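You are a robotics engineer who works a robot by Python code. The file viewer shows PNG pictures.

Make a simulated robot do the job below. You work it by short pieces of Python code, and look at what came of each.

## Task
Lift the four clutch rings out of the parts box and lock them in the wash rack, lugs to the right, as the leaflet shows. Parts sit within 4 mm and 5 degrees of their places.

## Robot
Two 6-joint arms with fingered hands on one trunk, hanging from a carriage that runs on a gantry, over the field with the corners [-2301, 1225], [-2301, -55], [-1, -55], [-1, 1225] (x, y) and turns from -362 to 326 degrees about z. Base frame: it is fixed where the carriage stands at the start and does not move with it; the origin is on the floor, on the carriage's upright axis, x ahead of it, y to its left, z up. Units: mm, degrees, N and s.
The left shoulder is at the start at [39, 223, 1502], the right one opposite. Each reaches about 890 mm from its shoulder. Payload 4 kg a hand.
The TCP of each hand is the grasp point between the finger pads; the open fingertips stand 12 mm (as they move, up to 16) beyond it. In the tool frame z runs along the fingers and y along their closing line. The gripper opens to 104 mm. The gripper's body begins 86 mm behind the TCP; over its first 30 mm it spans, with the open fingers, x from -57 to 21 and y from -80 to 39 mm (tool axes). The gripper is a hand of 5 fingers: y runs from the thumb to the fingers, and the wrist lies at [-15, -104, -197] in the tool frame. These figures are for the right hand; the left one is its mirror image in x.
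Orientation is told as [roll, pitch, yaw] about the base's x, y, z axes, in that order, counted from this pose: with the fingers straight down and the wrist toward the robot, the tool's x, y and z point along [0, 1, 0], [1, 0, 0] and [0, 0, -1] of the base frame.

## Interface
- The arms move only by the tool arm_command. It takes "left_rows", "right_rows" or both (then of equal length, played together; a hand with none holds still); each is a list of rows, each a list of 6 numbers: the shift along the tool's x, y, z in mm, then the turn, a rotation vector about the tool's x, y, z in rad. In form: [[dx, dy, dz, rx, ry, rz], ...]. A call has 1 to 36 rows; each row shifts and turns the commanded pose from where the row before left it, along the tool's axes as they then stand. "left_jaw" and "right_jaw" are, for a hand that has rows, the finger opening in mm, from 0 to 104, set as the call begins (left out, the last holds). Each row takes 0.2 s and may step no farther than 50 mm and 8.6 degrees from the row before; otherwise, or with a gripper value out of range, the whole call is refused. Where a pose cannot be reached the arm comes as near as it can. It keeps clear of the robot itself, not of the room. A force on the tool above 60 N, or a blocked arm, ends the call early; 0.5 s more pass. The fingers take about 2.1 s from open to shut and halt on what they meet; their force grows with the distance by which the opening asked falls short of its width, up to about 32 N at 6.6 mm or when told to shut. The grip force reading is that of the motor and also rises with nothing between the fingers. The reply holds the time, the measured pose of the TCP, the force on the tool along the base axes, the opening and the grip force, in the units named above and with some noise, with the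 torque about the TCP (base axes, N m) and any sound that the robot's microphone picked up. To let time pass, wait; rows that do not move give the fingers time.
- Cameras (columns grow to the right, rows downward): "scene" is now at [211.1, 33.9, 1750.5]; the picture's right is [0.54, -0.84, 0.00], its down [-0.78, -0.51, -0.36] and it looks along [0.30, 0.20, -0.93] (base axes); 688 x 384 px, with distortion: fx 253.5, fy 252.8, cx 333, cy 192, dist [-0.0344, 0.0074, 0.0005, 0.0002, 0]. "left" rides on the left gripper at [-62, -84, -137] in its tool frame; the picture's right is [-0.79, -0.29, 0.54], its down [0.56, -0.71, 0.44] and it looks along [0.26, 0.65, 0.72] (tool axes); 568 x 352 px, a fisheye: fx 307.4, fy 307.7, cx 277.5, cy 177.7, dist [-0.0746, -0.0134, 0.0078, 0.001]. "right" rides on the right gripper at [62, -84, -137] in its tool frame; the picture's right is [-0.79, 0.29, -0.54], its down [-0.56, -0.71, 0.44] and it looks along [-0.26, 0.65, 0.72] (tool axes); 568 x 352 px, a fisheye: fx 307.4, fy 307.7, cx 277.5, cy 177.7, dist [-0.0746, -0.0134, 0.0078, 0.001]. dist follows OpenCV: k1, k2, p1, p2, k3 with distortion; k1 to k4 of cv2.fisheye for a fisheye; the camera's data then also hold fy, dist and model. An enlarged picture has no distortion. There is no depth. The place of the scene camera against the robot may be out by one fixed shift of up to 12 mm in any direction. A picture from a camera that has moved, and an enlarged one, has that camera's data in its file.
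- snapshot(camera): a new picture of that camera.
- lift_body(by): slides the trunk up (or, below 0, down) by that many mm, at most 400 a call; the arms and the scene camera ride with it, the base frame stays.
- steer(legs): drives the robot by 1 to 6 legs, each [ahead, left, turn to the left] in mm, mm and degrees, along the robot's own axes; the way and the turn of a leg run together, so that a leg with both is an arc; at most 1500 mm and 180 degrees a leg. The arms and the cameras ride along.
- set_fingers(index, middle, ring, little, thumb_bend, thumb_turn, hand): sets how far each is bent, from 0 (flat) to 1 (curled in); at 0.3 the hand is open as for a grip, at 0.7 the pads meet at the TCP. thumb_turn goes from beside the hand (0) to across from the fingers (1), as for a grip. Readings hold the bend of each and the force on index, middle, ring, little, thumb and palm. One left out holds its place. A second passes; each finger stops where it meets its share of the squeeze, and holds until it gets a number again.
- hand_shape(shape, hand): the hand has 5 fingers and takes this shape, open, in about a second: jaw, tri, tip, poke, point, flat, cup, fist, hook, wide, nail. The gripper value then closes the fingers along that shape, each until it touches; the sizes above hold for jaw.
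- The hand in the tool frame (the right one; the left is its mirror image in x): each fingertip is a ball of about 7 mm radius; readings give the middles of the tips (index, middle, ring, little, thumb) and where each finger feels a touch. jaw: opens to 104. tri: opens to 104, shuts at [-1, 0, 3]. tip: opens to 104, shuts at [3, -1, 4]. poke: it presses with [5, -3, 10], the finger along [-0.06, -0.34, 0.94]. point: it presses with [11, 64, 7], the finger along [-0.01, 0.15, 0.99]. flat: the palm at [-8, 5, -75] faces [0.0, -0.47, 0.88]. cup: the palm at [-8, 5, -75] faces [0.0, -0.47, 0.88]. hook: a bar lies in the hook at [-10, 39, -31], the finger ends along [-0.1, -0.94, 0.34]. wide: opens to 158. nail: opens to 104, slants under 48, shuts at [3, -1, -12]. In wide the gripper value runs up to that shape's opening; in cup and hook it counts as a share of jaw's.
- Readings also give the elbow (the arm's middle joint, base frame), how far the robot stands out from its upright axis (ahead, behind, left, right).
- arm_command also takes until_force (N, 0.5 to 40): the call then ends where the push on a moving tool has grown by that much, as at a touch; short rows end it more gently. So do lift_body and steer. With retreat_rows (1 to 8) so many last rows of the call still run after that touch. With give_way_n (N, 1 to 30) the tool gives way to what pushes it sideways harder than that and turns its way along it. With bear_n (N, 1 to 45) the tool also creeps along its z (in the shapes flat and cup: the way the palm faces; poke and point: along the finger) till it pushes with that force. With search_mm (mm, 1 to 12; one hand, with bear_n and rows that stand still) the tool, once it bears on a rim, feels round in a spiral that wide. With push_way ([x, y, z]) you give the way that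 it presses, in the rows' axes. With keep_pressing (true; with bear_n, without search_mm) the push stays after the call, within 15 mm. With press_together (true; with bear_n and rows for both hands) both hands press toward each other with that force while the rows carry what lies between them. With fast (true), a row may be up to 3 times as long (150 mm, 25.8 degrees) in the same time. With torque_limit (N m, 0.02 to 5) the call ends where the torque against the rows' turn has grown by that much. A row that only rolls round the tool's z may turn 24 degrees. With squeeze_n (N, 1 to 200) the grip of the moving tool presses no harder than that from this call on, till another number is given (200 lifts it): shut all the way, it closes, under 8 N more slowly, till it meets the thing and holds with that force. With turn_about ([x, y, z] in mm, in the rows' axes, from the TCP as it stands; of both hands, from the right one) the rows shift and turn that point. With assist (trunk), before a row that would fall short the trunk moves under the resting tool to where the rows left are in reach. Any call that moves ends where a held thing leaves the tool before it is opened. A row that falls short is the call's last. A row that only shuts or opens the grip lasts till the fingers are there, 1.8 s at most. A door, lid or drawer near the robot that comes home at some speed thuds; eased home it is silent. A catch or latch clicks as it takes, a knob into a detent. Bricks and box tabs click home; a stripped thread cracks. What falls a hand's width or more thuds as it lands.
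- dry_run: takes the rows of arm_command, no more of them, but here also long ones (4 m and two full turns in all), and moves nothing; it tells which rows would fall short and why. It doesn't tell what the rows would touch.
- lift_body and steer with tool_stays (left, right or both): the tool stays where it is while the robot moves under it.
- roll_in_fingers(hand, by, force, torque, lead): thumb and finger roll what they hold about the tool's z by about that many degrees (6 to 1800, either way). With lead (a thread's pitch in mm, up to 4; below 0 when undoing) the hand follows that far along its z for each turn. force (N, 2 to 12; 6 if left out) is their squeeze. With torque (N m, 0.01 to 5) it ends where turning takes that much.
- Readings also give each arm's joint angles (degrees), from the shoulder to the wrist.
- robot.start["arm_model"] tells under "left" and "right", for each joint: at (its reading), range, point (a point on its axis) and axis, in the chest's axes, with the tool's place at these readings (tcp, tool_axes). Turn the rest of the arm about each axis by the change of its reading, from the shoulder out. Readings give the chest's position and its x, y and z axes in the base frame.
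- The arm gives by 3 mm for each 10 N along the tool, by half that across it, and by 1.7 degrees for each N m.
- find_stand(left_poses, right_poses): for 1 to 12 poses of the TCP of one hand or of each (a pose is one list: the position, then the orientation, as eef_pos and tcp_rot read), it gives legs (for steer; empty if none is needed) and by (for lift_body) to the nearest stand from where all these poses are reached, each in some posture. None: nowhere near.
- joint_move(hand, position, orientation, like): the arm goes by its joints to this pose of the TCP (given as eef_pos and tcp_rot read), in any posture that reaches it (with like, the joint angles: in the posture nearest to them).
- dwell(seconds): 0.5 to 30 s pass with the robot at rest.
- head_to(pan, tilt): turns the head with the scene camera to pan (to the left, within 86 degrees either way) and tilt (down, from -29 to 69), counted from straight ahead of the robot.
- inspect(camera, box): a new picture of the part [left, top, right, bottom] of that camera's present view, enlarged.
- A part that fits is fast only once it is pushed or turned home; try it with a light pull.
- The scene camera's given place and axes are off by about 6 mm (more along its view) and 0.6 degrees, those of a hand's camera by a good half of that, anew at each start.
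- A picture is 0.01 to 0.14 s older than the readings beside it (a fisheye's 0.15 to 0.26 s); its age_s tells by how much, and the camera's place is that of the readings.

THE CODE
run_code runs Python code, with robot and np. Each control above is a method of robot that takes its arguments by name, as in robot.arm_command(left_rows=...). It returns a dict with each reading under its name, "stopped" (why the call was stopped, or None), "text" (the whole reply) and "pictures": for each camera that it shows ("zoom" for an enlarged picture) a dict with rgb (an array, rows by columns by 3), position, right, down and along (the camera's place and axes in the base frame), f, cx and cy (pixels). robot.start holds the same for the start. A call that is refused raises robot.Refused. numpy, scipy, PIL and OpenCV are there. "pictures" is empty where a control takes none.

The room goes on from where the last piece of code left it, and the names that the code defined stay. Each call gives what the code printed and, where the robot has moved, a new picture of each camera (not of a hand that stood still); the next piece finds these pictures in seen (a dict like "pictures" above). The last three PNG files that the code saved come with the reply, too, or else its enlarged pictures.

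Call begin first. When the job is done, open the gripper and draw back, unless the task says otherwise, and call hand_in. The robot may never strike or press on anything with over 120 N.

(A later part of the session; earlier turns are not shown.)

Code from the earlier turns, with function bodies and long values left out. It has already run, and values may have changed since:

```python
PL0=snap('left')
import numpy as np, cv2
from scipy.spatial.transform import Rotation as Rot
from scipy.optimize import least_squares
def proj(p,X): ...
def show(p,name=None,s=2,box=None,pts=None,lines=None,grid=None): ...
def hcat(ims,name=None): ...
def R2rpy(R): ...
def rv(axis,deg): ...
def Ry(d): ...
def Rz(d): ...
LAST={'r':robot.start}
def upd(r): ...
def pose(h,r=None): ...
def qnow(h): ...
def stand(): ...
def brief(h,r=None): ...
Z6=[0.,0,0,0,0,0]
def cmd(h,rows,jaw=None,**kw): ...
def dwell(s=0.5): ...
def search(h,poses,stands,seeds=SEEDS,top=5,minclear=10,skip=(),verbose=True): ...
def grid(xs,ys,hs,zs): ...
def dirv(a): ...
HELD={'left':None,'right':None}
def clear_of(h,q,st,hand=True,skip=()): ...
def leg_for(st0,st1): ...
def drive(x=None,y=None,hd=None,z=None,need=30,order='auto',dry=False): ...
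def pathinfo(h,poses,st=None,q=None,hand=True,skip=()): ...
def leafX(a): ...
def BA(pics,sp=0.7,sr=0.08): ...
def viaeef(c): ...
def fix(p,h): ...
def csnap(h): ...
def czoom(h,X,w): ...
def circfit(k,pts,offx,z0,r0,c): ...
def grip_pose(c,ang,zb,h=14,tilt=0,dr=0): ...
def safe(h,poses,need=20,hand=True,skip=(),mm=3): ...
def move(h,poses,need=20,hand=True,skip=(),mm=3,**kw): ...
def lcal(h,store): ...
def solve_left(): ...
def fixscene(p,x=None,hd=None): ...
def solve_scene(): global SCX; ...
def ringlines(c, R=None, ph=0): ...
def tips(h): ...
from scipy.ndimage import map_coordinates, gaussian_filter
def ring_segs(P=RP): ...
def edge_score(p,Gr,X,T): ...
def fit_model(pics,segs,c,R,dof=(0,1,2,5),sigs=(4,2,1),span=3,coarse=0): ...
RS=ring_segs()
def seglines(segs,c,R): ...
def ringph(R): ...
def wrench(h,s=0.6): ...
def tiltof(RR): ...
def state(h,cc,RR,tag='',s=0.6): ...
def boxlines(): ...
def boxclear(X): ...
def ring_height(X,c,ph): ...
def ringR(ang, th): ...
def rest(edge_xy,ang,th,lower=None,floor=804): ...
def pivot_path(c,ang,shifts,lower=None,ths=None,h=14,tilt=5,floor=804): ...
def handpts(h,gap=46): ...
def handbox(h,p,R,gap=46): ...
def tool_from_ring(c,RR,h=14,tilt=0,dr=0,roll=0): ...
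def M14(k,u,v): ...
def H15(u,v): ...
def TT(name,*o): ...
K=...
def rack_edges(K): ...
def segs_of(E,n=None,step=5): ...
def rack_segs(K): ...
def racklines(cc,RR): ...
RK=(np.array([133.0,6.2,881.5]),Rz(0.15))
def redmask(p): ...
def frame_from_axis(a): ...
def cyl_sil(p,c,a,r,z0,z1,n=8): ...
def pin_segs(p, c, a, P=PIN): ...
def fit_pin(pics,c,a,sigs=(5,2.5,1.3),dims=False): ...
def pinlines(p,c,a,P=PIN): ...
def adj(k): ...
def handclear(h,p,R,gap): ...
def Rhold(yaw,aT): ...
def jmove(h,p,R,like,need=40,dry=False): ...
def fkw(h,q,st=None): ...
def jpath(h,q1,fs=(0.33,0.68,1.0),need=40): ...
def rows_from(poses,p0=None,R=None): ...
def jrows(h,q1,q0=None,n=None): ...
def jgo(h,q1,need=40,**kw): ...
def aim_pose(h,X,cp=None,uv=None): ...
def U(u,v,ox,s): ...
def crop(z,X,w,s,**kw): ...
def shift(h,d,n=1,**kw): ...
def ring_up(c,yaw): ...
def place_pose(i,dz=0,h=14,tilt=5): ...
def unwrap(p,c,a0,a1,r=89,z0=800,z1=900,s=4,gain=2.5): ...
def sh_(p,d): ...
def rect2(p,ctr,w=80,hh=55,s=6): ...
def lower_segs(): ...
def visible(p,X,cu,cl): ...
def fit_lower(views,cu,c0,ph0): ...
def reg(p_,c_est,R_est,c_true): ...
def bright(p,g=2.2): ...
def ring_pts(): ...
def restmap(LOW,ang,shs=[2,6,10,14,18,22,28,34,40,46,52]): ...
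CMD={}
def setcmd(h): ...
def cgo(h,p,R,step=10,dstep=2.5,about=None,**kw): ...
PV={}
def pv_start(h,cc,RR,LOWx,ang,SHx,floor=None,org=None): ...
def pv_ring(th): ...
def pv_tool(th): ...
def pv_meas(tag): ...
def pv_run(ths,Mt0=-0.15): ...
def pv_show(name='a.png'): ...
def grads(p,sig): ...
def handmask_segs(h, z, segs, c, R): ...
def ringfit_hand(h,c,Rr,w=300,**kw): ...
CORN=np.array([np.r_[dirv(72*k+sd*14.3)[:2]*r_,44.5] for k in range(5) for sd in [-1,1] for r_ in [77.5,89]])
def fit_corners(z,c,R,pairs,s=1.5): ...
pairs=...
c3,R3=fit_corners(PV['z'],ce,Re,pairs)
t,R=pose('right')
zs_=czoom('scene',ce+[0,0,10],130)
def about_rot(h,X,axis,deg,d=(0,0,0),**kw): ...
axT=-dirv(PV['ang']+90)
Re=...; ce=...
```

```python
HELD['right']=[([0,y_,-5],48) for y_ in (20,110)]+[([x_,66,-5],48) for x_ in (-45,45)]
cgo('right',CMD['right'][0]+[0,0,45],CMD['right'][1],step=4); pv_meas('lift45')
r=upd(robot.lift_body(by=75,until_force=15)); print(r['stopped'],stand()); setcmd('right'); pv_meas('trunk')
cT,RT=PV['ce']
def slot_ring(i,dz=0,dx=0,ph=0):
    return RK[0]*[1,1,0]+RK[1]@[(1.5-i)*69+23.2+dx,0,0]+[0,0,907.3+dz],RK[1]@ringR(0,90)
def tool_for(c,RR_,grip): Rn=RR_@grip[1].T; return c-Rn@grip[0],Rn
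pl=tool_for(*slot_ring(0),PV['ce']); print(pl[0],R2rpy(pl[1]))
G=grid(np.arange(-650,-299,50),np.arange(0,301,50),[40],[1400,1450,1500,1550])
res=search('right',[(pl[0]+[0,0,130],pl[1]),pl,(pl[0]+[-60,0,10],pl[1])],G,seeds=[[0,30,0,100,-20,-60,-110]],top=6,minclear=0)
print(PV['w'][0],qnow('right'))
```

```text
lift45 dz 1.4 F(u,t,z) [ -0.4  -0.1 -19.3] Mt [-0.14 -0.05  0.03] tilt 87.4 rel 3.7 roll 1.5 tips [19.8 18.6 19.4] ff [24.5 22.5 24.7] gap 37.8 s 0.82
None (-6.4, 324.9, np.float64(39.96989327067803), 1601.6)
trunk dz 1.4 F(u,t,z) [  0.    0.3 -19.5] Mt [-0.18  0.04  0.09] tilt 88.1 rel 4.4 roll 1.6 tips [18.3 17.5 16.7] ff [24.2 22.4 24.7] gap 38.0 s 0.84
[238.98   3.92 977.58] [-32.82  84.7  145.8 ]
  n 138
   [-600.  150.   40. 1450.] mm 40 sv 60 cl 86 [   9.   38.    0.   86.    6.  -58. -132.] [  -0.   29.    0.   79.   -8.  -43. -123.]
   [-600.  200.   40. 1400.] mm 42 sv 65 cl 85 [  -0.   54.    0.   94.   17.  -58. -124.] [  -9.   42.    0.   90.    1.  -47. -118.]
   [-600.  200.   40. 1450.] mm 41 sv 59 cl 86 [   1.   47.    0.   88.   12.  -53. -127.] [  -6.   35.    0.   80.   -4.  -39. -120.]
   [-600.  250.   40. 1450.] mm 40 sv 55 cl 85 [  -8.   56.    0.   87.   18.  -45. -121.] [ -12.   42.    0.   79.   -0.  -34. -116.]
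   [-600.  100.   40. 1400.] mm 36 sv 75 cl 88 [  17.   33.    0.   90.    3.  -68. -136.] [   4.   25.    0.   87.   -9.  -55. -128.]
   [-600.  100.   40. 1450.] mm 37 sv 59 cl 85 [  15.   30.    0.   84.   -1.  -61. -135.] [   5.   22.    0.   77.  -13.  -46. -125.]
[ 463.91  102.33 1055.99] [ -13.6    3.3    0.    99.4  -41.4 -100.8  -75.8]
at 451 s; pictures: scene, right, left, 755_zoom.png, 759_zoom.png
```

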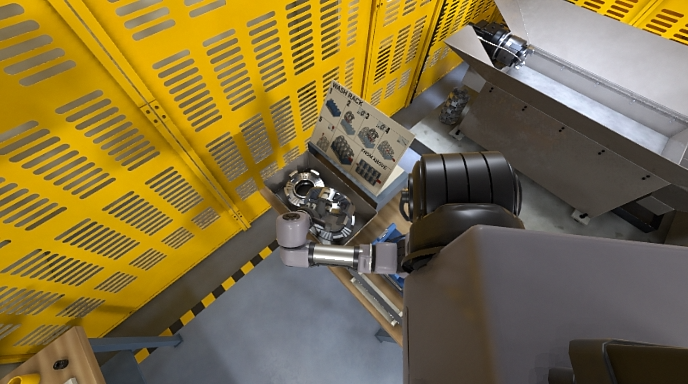

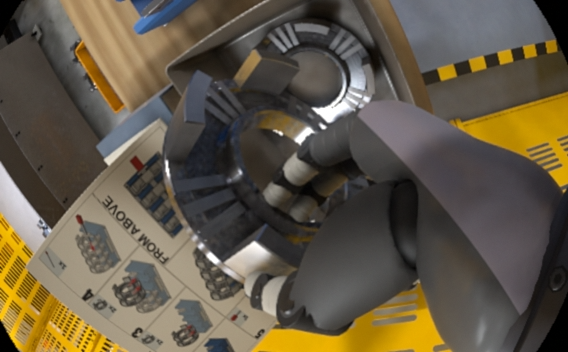

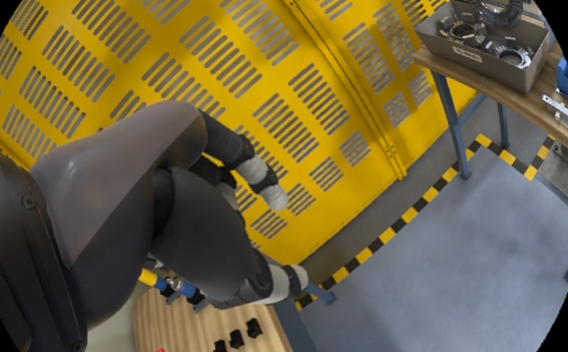

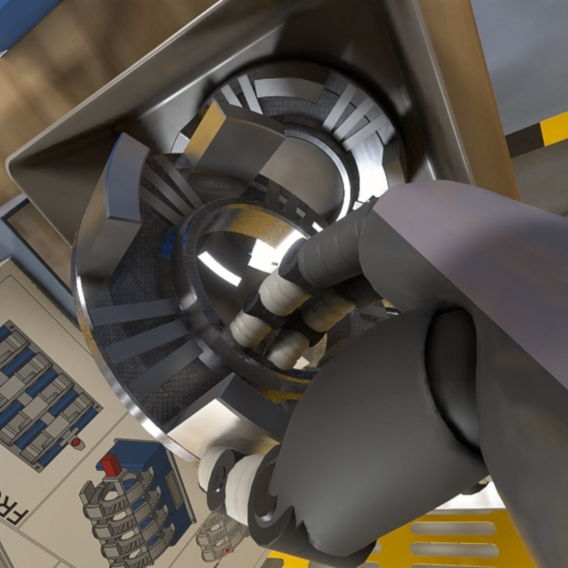

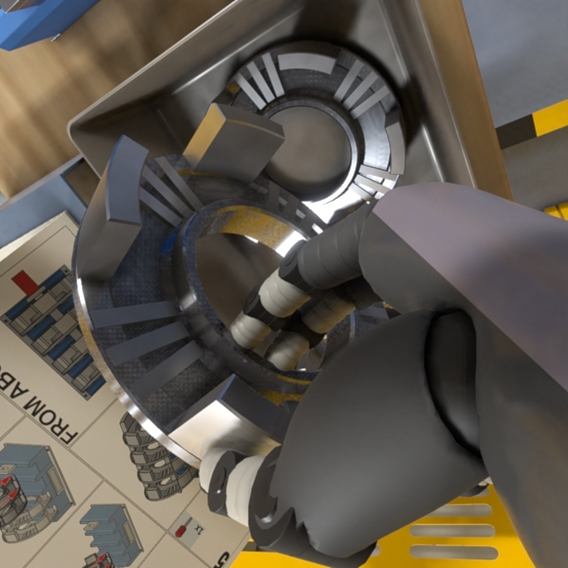

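```python
def smooth(h,p,R,vmax=14,wmax=2.5,need=15,**kw):
    p0,Ra=CMD[h]; p=np.array(p,float); safe(h,[(p-(p0-pose(h)[0]),R)],need)
    w=Rot.from_matrix(Ra.T@R).as_rotvec(); n=int(np.ceil(1.57*max(np.linalg.norm(p-p0)/vmax,np.degrees(np.linalg.norm(w))/wmax)))+1
    parts=int(np.ceil(n/36)); m=int(np.ceil(n/parts))
    for k in range(parts):
        fs=(k+(1-np.cos(np.pi*np.arange(1,m+1)/m))/2)/parts
        P_=[(p0+(p-p0)*f,Ra@Rot.from_rotvec(w*f).as_matrix()) for f in fs]
        r=cmd(h,rows_from(P_,*CMD[h]),**kw)
        if r['stopped']: brief(h); setcmd(h); raise RuntimeError('stopped')
        CMD[h]=P_[-1]
def creep(x=None,y=None,z=None,need=15):
    s=np.array(stand()); t=s.copy()
    if x is not None: t[0]=x
    if y is not None: t[1]=y
    if z is not None: t[3]=z
    drive(*t,dry=True)
    cl=min(clear_of(h,qnow(h),s+(t-s)*f) for h in ['left','right'] for f in np.linspace(0,1,12))
    if cl<need: raise RuntimeError('not clear')
    if z is not None: r=upd(robot.lift_body(by=float(t[3]-s[3]),until_force=20))
    else: r=upd(robot.steer(legs=[leg_for(s,t)],until_force=20))
    print('creep',r['stopped'],np.array(stand()),r['clock'])
    for h in ['left','right']: setcmd(h)
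    if r['stopped']: raise RuntimeError('stopped')
def chk(tag):
    F,Mt,hts=pv_meas(tag)
    if hts[:2].mean()>21.5 or F[2]>-17: raise RuntimeError('grip changed')
creep(-250,250); chk('leg1')
Rt_=Rz(0)@Ry(3)@pl[1]    # ring 3 degrees short of upright while carrying
smooth('right',[440,60,1140],Rt_); chk('turned')
creep(-450,200); chk('leg2')
smooth('right',[370,30,1230],Rt_); chk('arm')
creep(-570,170); creep(z=1480); chk('leg3'); brief('right')
print(PV['w'][0]); pv_show()
```

```text
drive clearance 54
creep None [-252.4   250.1    40.07 1601.4 ] 456.8
leg1 dz 1.4 F(u,t,z) [ -0.5   0.  -19.5] Mt [-0.14 -0.01  0.08] tilt 88.0 rel 4.3 roll 1.7 tips [18.3 17.5 16.7] ff [24.4 22.1 24.5] gap 38.9 s 0.89
path {'q': array([ -20.7,   35.9,    0. ,   97.8,   -7.4,  -47.6, -111.2]), 'mm': 19, 'cl': 54, 'sv': 80}
turned dz 1.4 F(u,t,z) [ -0.1   0.2 -19.6] Mt [-0.14  0.04 -0.07] tilt 86.1 rel 3.4 roll 1.7 tips [20.7 20.3 21.2] ff [23.6 22.7 24.6] gap 39.1 s 0.81
drive clearance 61
creep None [-450.9   198.5    40.04 1602.9 ] 472.1
leg2 dz 1.4 F(u,t,z) [  0.2  -0.3 -19.4] Mt [-0.09  0.   -0.07] tilt 86.7 rel 4.0 roll 1.4 tips [18.7 18.4 18.7] ff [23.7 22.7 24.4] gap 39.1 s 0.84
path {'q': array([   2.9,   40.8,    0. ,   87.6,    9.4,  -56.3, -129.3]), 'mm': 43, 'cl': 78, 'sv': 83}
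arm dz 1.4 F(u,t,z) [  0.   -0.5 -19.4] Mt [-0.1   0.05 -0.06] tilt 86.4 rel 3.7 roll 1.7 tips [19.1 18.8 19.4] ff [23.6 22.8 24.5] gap 39.1 s 0.86
drive clearance 123
creep None [-570.1   169.4    40.03 1601.9 ] 480.6
drive clearance 36
creep None [-571.9   169.     40.04 1481.8 ] 488.8
leg3 dz 1.4 F(u,t,z) [ -0.3  -0.1 -19.6] Mt [-0.1   0.03 -0.01] tilt 86.3 rel 3.7 roll 1.5 tips [18.3 18.  18.6] ff [23.7 22.8 24.4] gap 39.2 s 0.89
right t=489 stop: None pos [ 248.3    0.2 1109.4] rot [-20.2  82.  158.6] F [ -0.2   0.  -18.7] M [-0.01  0.1  -0.02] gap 39.2 grip 32.3 ff [23.7 22.8  0.   0.  24.4  0. ] q [   2.3   41.5    0.    88.3    9.9  -56.4 -129. ]
[ 264.73    1.99 1037.3 ]
at 489 s; pictures: scene, right, left, a.png
```

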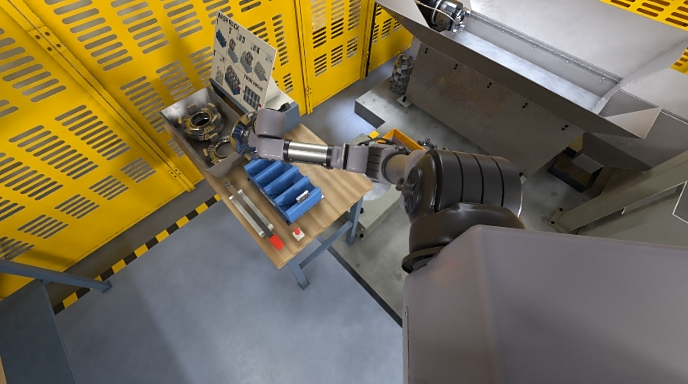

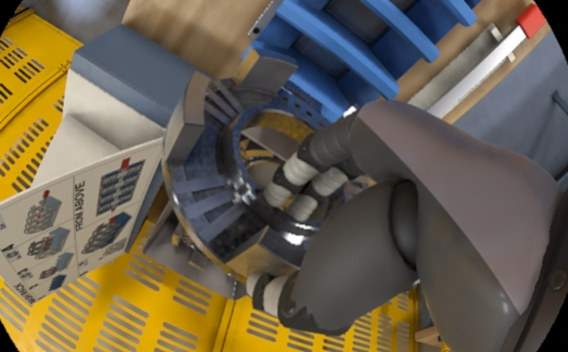

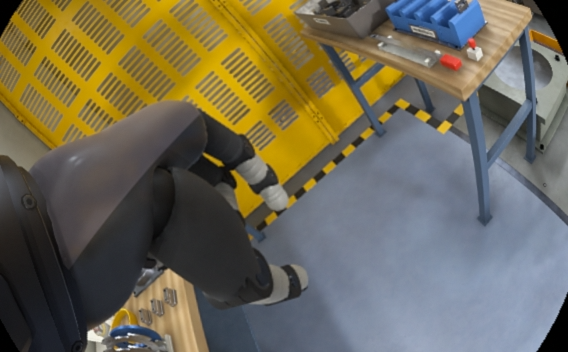

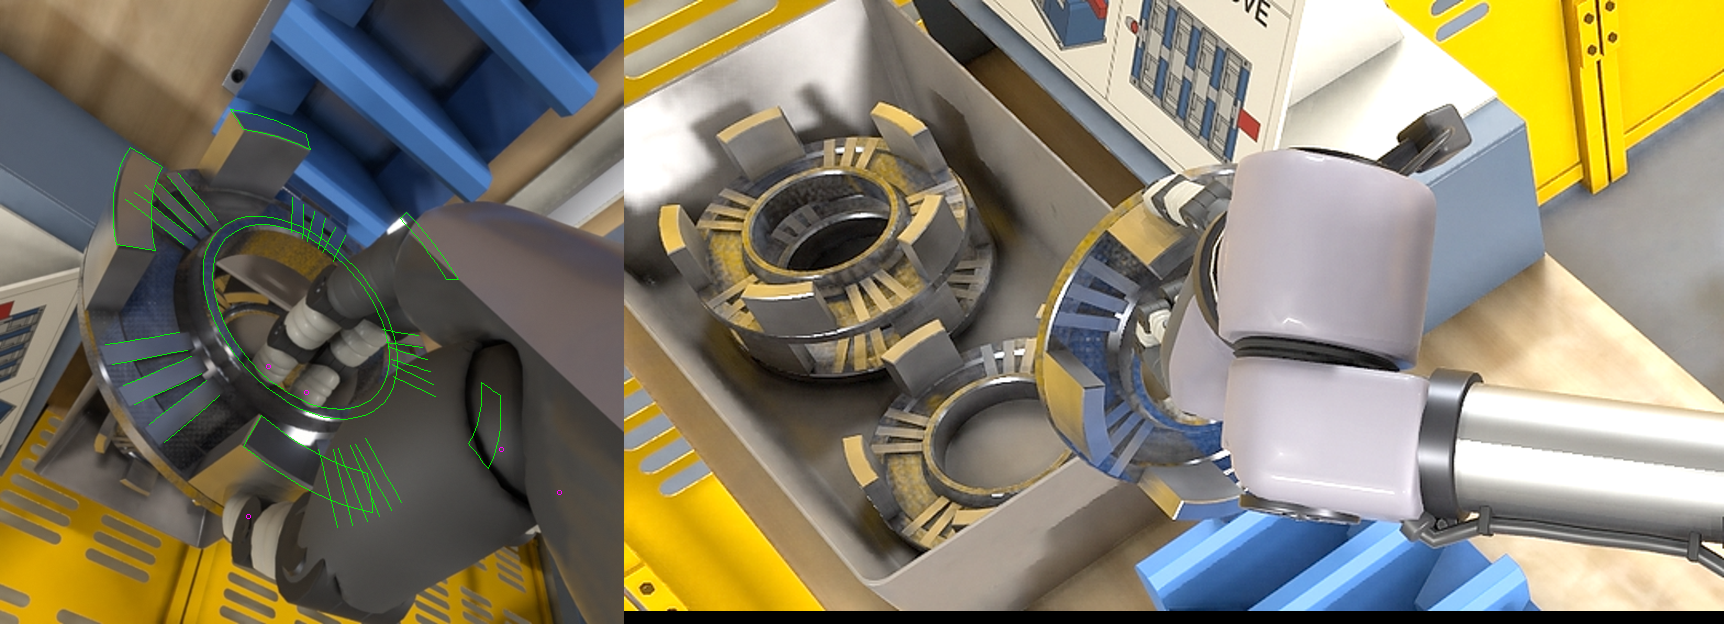

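```python
def aim(h,X,cps,need=50):
    for cp in cps:
        for uv in ([(408,130),(360,80),(450,150)] if h=='left' else [(160,130),(208,80),(118,150)]):
            pr,Rr_=aim_pose(h,X,cp,uv); inf=pathinfo(h,[(pr,Rr_)])
            if inf and inf['mm']>5 and inf['cl']>need and inf['sv']>12:
                move(h,[(pr,Rr_)],need=need); return True
    print('no aim pose'); return False
aim('left',[200,6,920],[[0,480,1150],[-50,480,1150],[-100,480,1180],[-150,500,1200],[-200,500,1200]])
RKS=rack_segs(K)
def meas_slot(i,tag,useleft=True):
    h=PV['h']; o='left' if h=='right' else 'right'; F,Mt,hts=pv_meas(tag); ce,Re=PV['w']; z=PV['z']
    zr=czoom(h,[200-69*i,6,880],260); S=handmask_segs(h,zr,RKS,*RK); ck,Rk,sk=fit_model([zr],S,*RK,dof=(0,1,2),sigs=(3,1.5))
    pics=[dict(z,position=z['position']+RK[0]-ck)]; c2,R2=ce+RK[0]-ck,Re; out=[]
    if useleft:
        zl=czoom(o,ce*0.6+0.4*np.array([ce[0],6,880]),130); cl_,Rl,sl=fit_model([zl],RKS,*RK,dof=(0,1,2),sigs=(4,2,1.2)); zl=dict(zl,position=zl['position']+RK[0]-cl_)
        c2,R2,s2=fit_model(pics+[zl],RS,c2,R2,dof=range(6),sigs=(2.5,1.3)); PV['zl']=zl
    c0,R0s=slot_ring(i); PV['est']=(c2,R2); PV['off']=RK[0]-ck
    print('   rack seen off',(ck-RK[0]).round(1),'ring-slot own',(ce+RK[0]-ck-c0).round(1),'both',(c2-c0).round(1),'rot',np.degrees(Rot.from_matrix(R2@R0s.T).as_rotvec()).round(1),'bottom x',round((c2+R2@[-85,0,0]-c0)[0],1))
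    return F,Mt,c2,R2
def slot_show():
    c2,R2=PV['est']; z=dict(PV['z'],position=PV['z']['position']+PV['off'])
    hcat([show(bright(z,1.4),s=1.3,lines=seglines(RS,c2,R2)),show(bright(PV['zl'],1.4),s=1.5,lines=seglines(RS,c2,R2))],'a.png')
def ring_to(c_t,R_t,c_now,R_now,**kw):
    h=PV['h']; p_,R_=CMD[h]; t=pose(h)[0]; A=R_t@R_now.T
    smooth(h,(c_t+A@(t-c_now))+(p_-t),A@R_,need=-100,**kw)
ce,Re=PV['w']; ring_to(*slot_ring(0,dz=112),ce,Re,vmax=6,wmax=1)
F,Mt,c2,R2=meas_slot(0,'hover')
ring_to(*slot_ring(0,dz=76),c2,R2,vmax=6,wmax=1)
F,Mt,c2,R2=meas_slot(0,'low'); slot_show()
```

```text
no aim pose
path {'q': array([  -0.3,   38.4,    0. ,   86.4,    3.1,  -49.3, -124.4]), 'mm': 48, 'cl': 21, 'sv': 84}
hover dz 1.4 F(u,t,z) [ -0.2   0.2 -19.8] Mt [-0.18  0.03 -0.09] tilt 89.5 rel 3.4 roll 1.4 tips [18.  17.7 18.5] ff [23.5 22.9 24.4] gap 39.2 s 0.89
   rack seen off [ 0.1 -1.4  0.6] ring-slot own [ -0.5   0.5 110.9] both [  1.7   1.3 108.4] rot [-0.2  1.2  0.2] bottom x -0.1
path {'q': array([  -0.1,   35. ,    0. ,   80.5,   -2. ,  -42.8, -122.9]), 'mm': 48, 'cl': -2, 'sv': 74}
low dz 1.4 F(u,t,z) [  0.1   0.1 -19.7] Mt [-0.23  0.   -0.07] tilt 90.7 rel 3.4 roll 1.3 tips [17.9 17.7 18.5] ff [23.3 23.  24.3] gap 39.2 s 0.89
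   rack seen off [ 0.3 -1.   0.7] ring-slot own [-2.7 -0.3 78.3] both [-0.6  0.3 75.7] rot [ 0.1  0.2 -0.1] bottom x -0.9
at 494 s; pictures: scene, right, a.png
```

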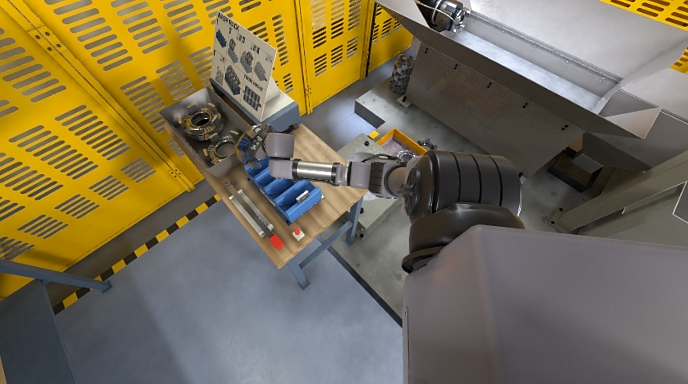

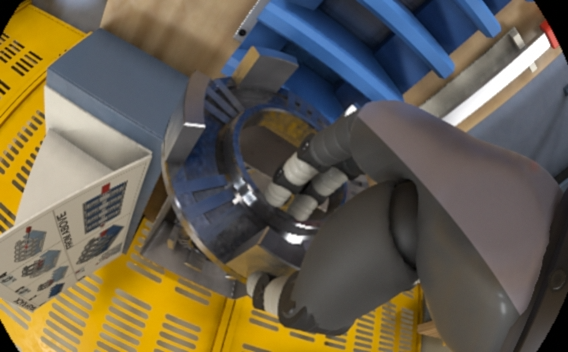

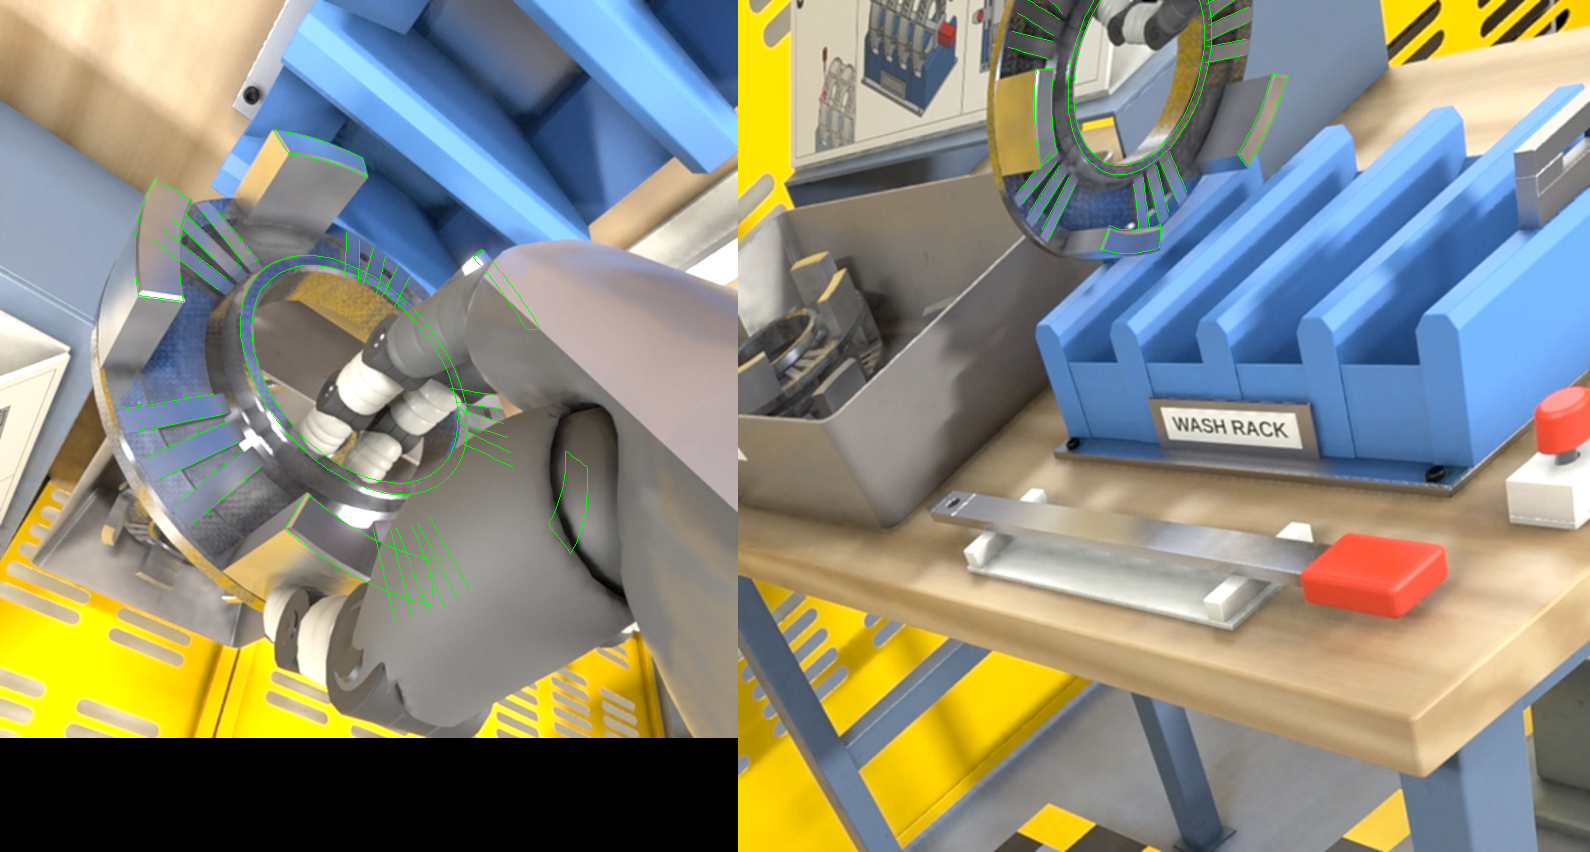

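```python
def lower_in(h,total,step=6):
    done=0
    F,M,R=wrench(h,0.5); M0=R.T@M
    while done<total:
        d=step if F[2]<-17 else 2.5
        r=cgo(h,CMD[h][0]-[0,0,d],CMD[h][1],step=2); done+=d
        F,M,R=wrench(h,0.5); Mt=R.T@M
        print('down %.0f z %.1f F %s Mt %s ff %s'%(done,pose(h)[0][2],F.round(1),Mt.round(2),np.array(LAST['r'][h+'_finger forces'])[[0,1,4]]))
        if r['stopped'] or F[2]>-2: break
        if abs(F[0])>1.2: cgo(h,CMD[h][0]+[np.clip(F[0]*0.4,-1.5,1.5),0,0],CMD[h][1])
        if abs(F[1])>2.5: cgo(h,CMD[h][0]+[0,np.clip(F[1]*0.3,-1.5,1.5),0],CMD[h][1])
        if abs(Mt[0]-M0[0])>0.4: print('moment'); break
    return done
cgo('right',CMD['right'][0]+[1.8,0,0],CMD['right'][1])
lower_in('right',24,4)
F,Mt,c2,R2=meas_slot(0,'in'); slot_show()
```

```text
down 4 z 1051.1 F [  0.2   0.1 -19.5] Mt [-0.2   0.04 -0.13] ff [23.3 22.9 24.3]
down 8 z 1047.5 F [  0.3  -0.2 -19.5] Mt [-0.23  0.01 -0.07] ff [23.3 23.  24.2]
down 12 z 1043.9 F [ -0.2  -0.4 -19.6] Mt [-0.24  0.03 -0.08] ff [23.3 22.9 24.3]
down 16 z 1039.7 F [  0.   -0.  -19.8] Mt [-0.24  0.04 -0.12] ff [23.1 23.  24.2]
down 20 z 1035.7 F [ -0.3  -0.3 -19.3] Mt [-0.18  0.01 -0.13] ff [23.3 23.  24.3]
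down 24 z 1032.5 F [ -0.3  -0.1 -19.3] Mt [-0.23 -0.04 -0.09] ff [23.3 23.  24.3]
in dz 1.4 F(u,t,z) [ -0.2   0.1 -19.7] Mt [-0.25  0.02 -0.11] tilt 90.5 rel 3.2 roll 1.3 tips [17.7 17.5 18.5] ff [23.3 22.9 24.3] gap 39.2 s 0.84
   rack seen off [ 1.  -1.5  1.2] ring-slot own [-1.  -0.9 53.6] both [ 1.1 -0.  51.4] rot [-0.1  0.1 -0.3] bottom x 0.9
at 504 s; pictures: scene, right, a.png
```

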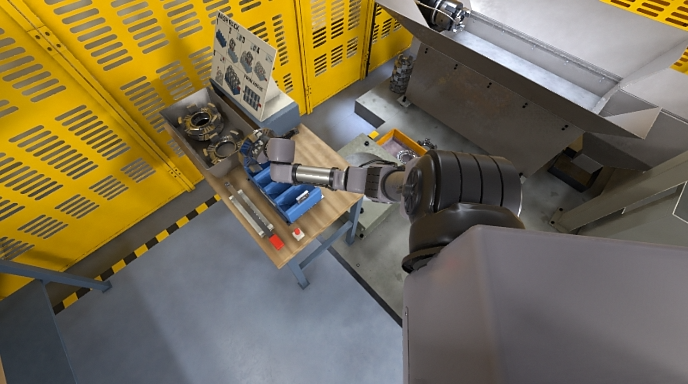

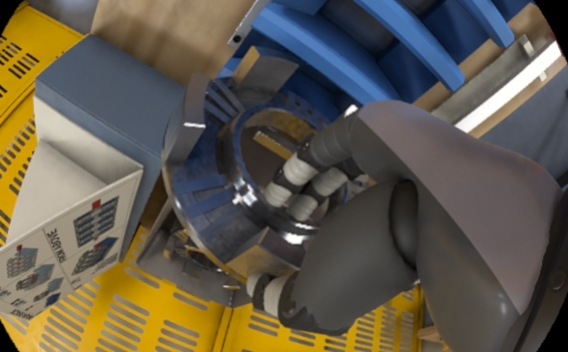

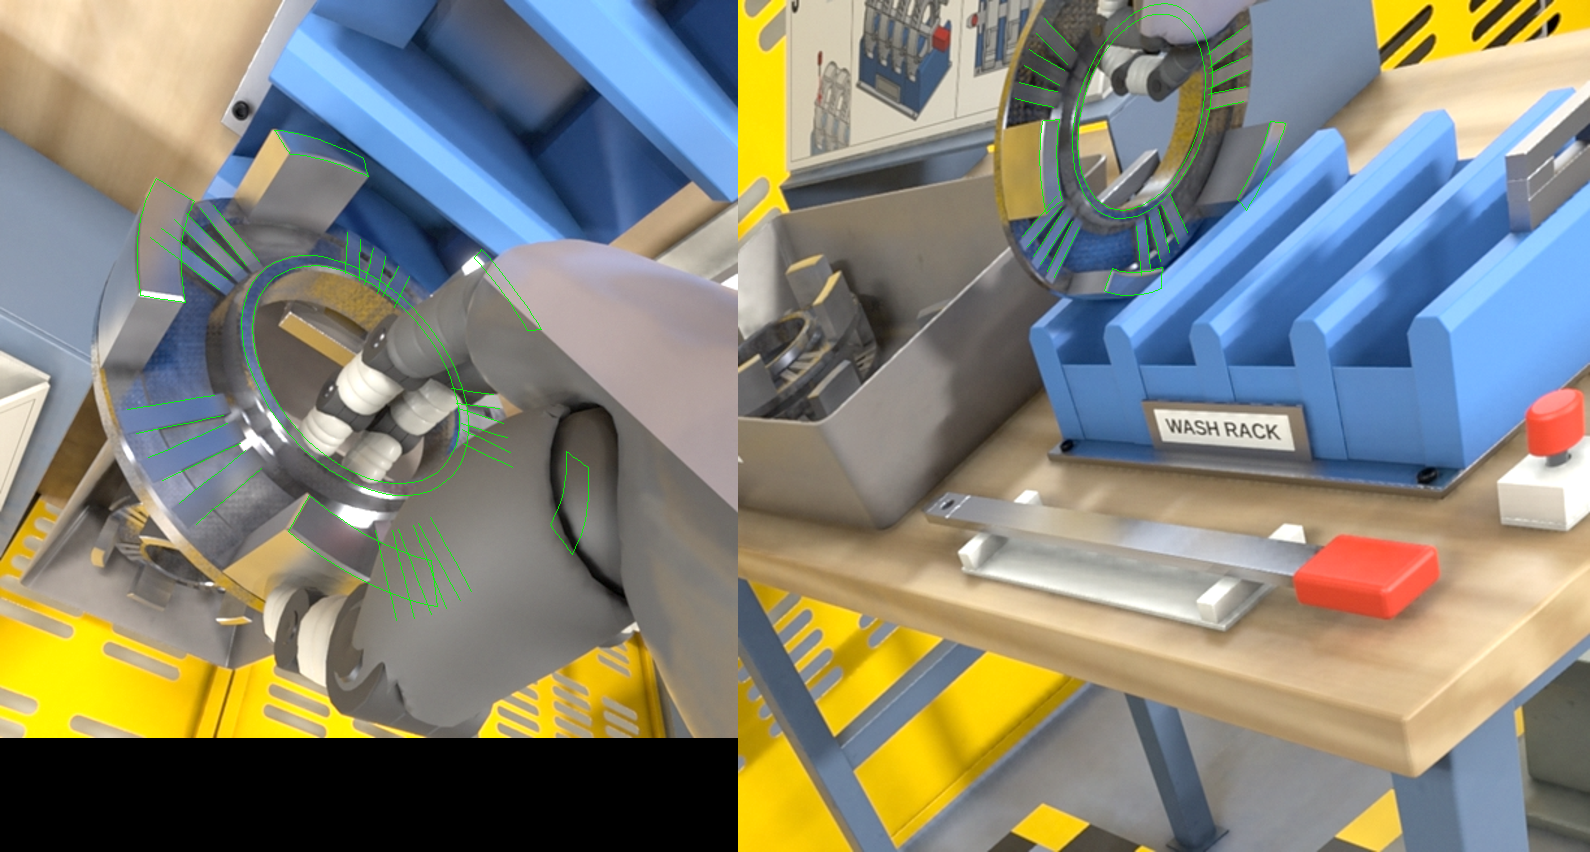

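```python
cgo('right',CMD['right'][0]+[-0.5,0,0],CMD['right'][1])
lower_in('right',42,7); lower_in('right',30,3)
F,Mt,c2,R2=meas_slot(0,'seated'); slot_show()
```

```text
down 7 z 1025.0 F [  0.1   0.3 -19.5] Mt [-0.24  0.   -0.08] ff [23.3 23.  24.3]
down 14 z 1019.3 F [ -0.2   0.2 -19.2] Mt [-0.21  0.02 -0.1 ] ff [23.4 23.  24.3]
down 21 z 1012.1 F [ -0.4   0.1 -19.7] Mt [-0.23  0.01 -0.09] ff [23.3 23.1 24.2]
down 28 z 1005.4 F [  0.2  -0.3 -19.8] Mt [-0.19  0.   -0.11] ff [23.2 23.1 24.3]
down 35 z 998.8 F [ -0.    0.5 -19.6] Mt [-0.24  0.01 -0.09] ff [23.2 23.  24.2]
down 42 z 991.6 F [  0.2   0.5 -19.8] Mt [-0.26  0.03 -0.1 ] ff [23.3 23.  24.2]
down 3 z 987.9 F [  0.1  -0.1 -19.8] Mt [-0.18  0.02 -0.11] ff [23.3 22.9 24.3]
down 6 z 985.0 F [ -0.2   0.2 -20. ] Mt [-0.25  0.04 -0.09] ff [23.4 23.  24.3]
down 9 z 982.4 F [ -0.4  -0.6 -19.6] Mt [-0.19  0.05 -0.11] ff [22.9 23.2 24.3]
down 12 z 980.7 F [ -0.9  -2.2 -12.4] Mt [-0.19  0.05 -0.09] ff [20.1 20.2 26.5]
down 14 z 981.7 F [-2.2 -2.3 -8.8] Mt [-0.18  0.01 -0.17] ff [19.3 19.8 28.2]
down 17 z 979.5 F [-2.  -1.9 -3.4] Mt [-0.09  0.05 -0.1 ] ff [18.1 18.  31. ]
down 20 z 977.1 F [-0.7  0.3  1.4] Mt [ 0.05 -0.03 -0.04] ff [15.5 14.9 31.4]
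seated dz 1.4 F(u,t,z) [ 0.2 -0.6  2. ] Mt [ 0.08 -0.02 -0.04] tilt 89.9 rel 1.9 roll 1.6 tips [18.5 16.8 18.3] ff [15.4 14.9 31.5] gap 35.3 s 0.79
   rack seen off [ 1.1 -0.5  0.2] ring-slot own [-0.2 -1.3  3.4] both [ 2.4 -1.   1.1] rot [-1.   1.4 -0.8] bottom x 0.4
at 525 s; pictures: scene, right, a.png
```

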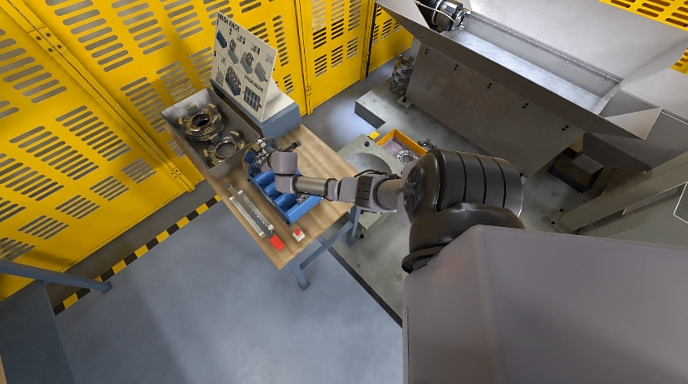

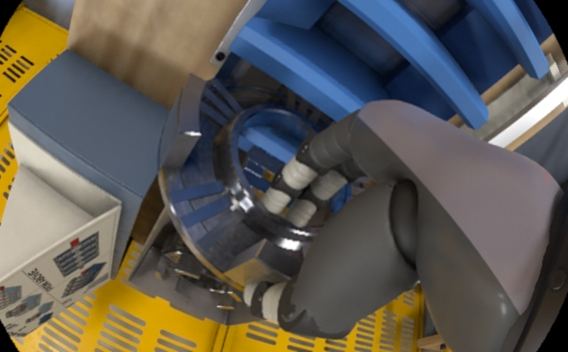

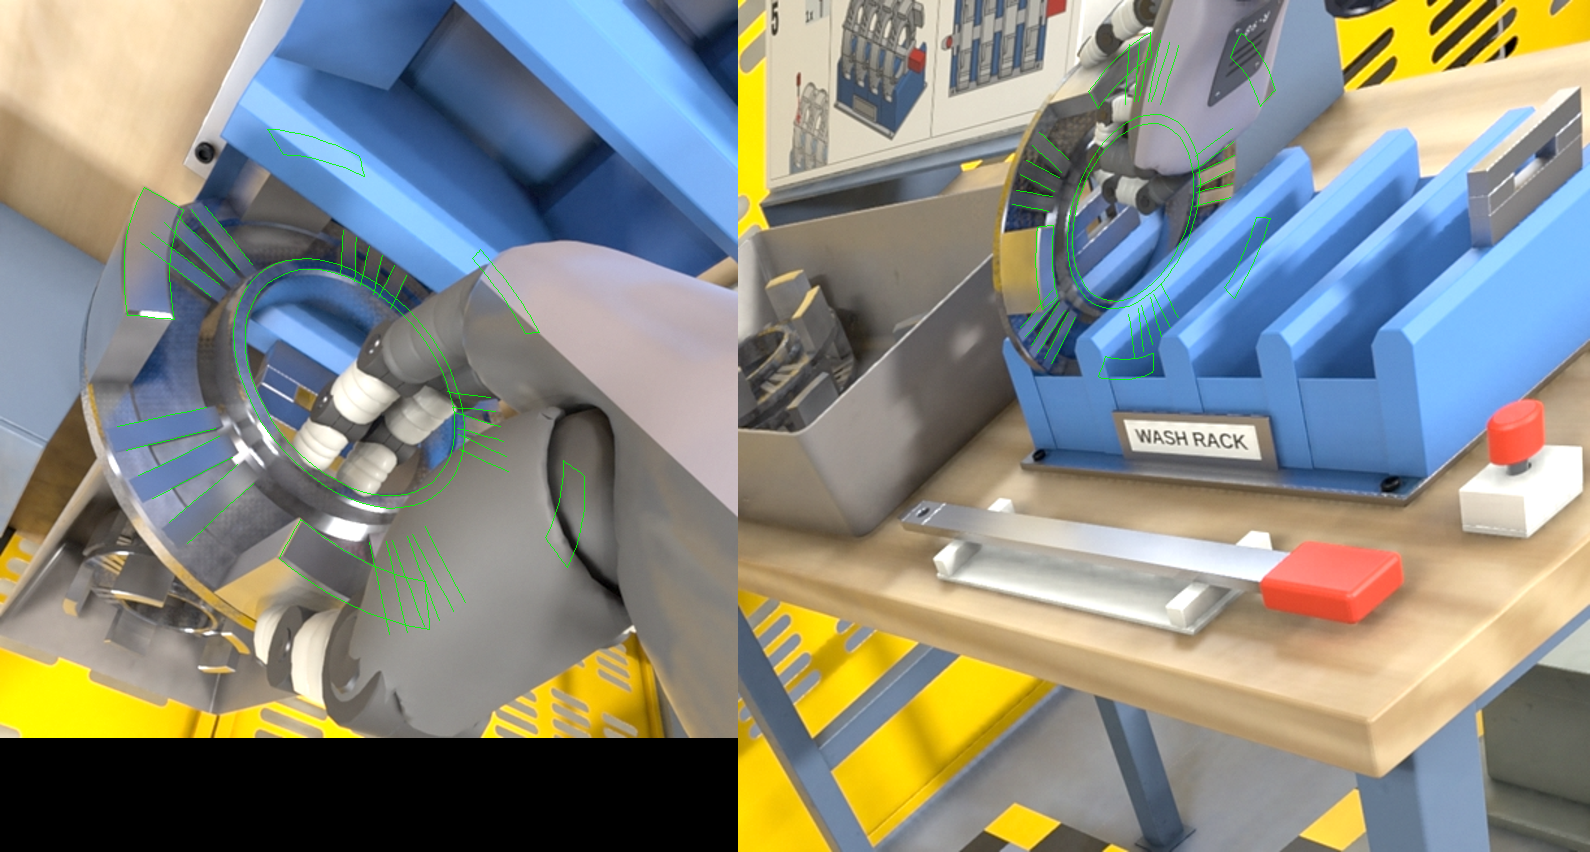

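```python
def release(h,gap=58,back=62):
    cmd(h,[Z6]*5,jaw=gap); HELD[h]=None; brief(h)
    r=shift(h,[-back,0,0],8,until_force=4); print(r['stopped'])
    if r['stopped']: raise RuntimeError('touch')
    shift(h,[-25,0,70],4); dwell(0.6); setcmd(h)
def verify(i,h='right'):
    c0,R0s=slot_ring(i); pics=[]
    for cam,w in [(h,260),('left' if h=='right' else 'right',130)]:
        z=czoom(cam,c0+[-20,0,0],w); S=handmask_segs(cam,z,RKS,*RK); ck,Rk,sk=fit_model([z],S,*RK,dof=(0,1,2),sigs=(3,1.5)); pics.append(dict(z,position=z['position']+RK[0]-ck)); print(cam,(ck-RK[0]).round(1))
    M,T=RS; m=(M@R0s.T+c0)[:,2]>892
    c2,R2,s2=fit_model(pics,(M[m],T[m]),c0,R0s,dof=range(6),sigs=(4,2.5,1.3))
    print('slot',i,'offset',(c2-c0).round(1),'rot',np.degrees(Rot.from_matrix(R2@R0s.T).as_rotvec()).round(1),round(s2,2))
    hcat([show(bright(p_,1.3),s=1.3,lines=seglines((M[m],T[m]),c2,R2)) for p_ in pics],'a.png')
release('right'); verify(0)
```

```text
right t=528 stop: None pos [236.6   2.2 976.3] rot [-62.3  84.9 116.3] F [ 0.2  0.1 -0.5] M [ 0.    0.02 -0.01] gap 57.8 grip 0.1 ff [0.1 0.1 0.  0.  0.  0.1] q [   4.9   28.1    0.    61.6  -11.6  -28.1 -120.4]
   > right joints allow a turn about the tool's z of: [40.0, -70.0]
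None
right [ 0.8 -0.6 -0.1]
left [3.7 0.  1.1]
slot 0 offset [-0.  -0.   1.4] rot [-0.9 -0.8 -0.4] 0.82
at 533 s; pictures: scene, right, a.png
```

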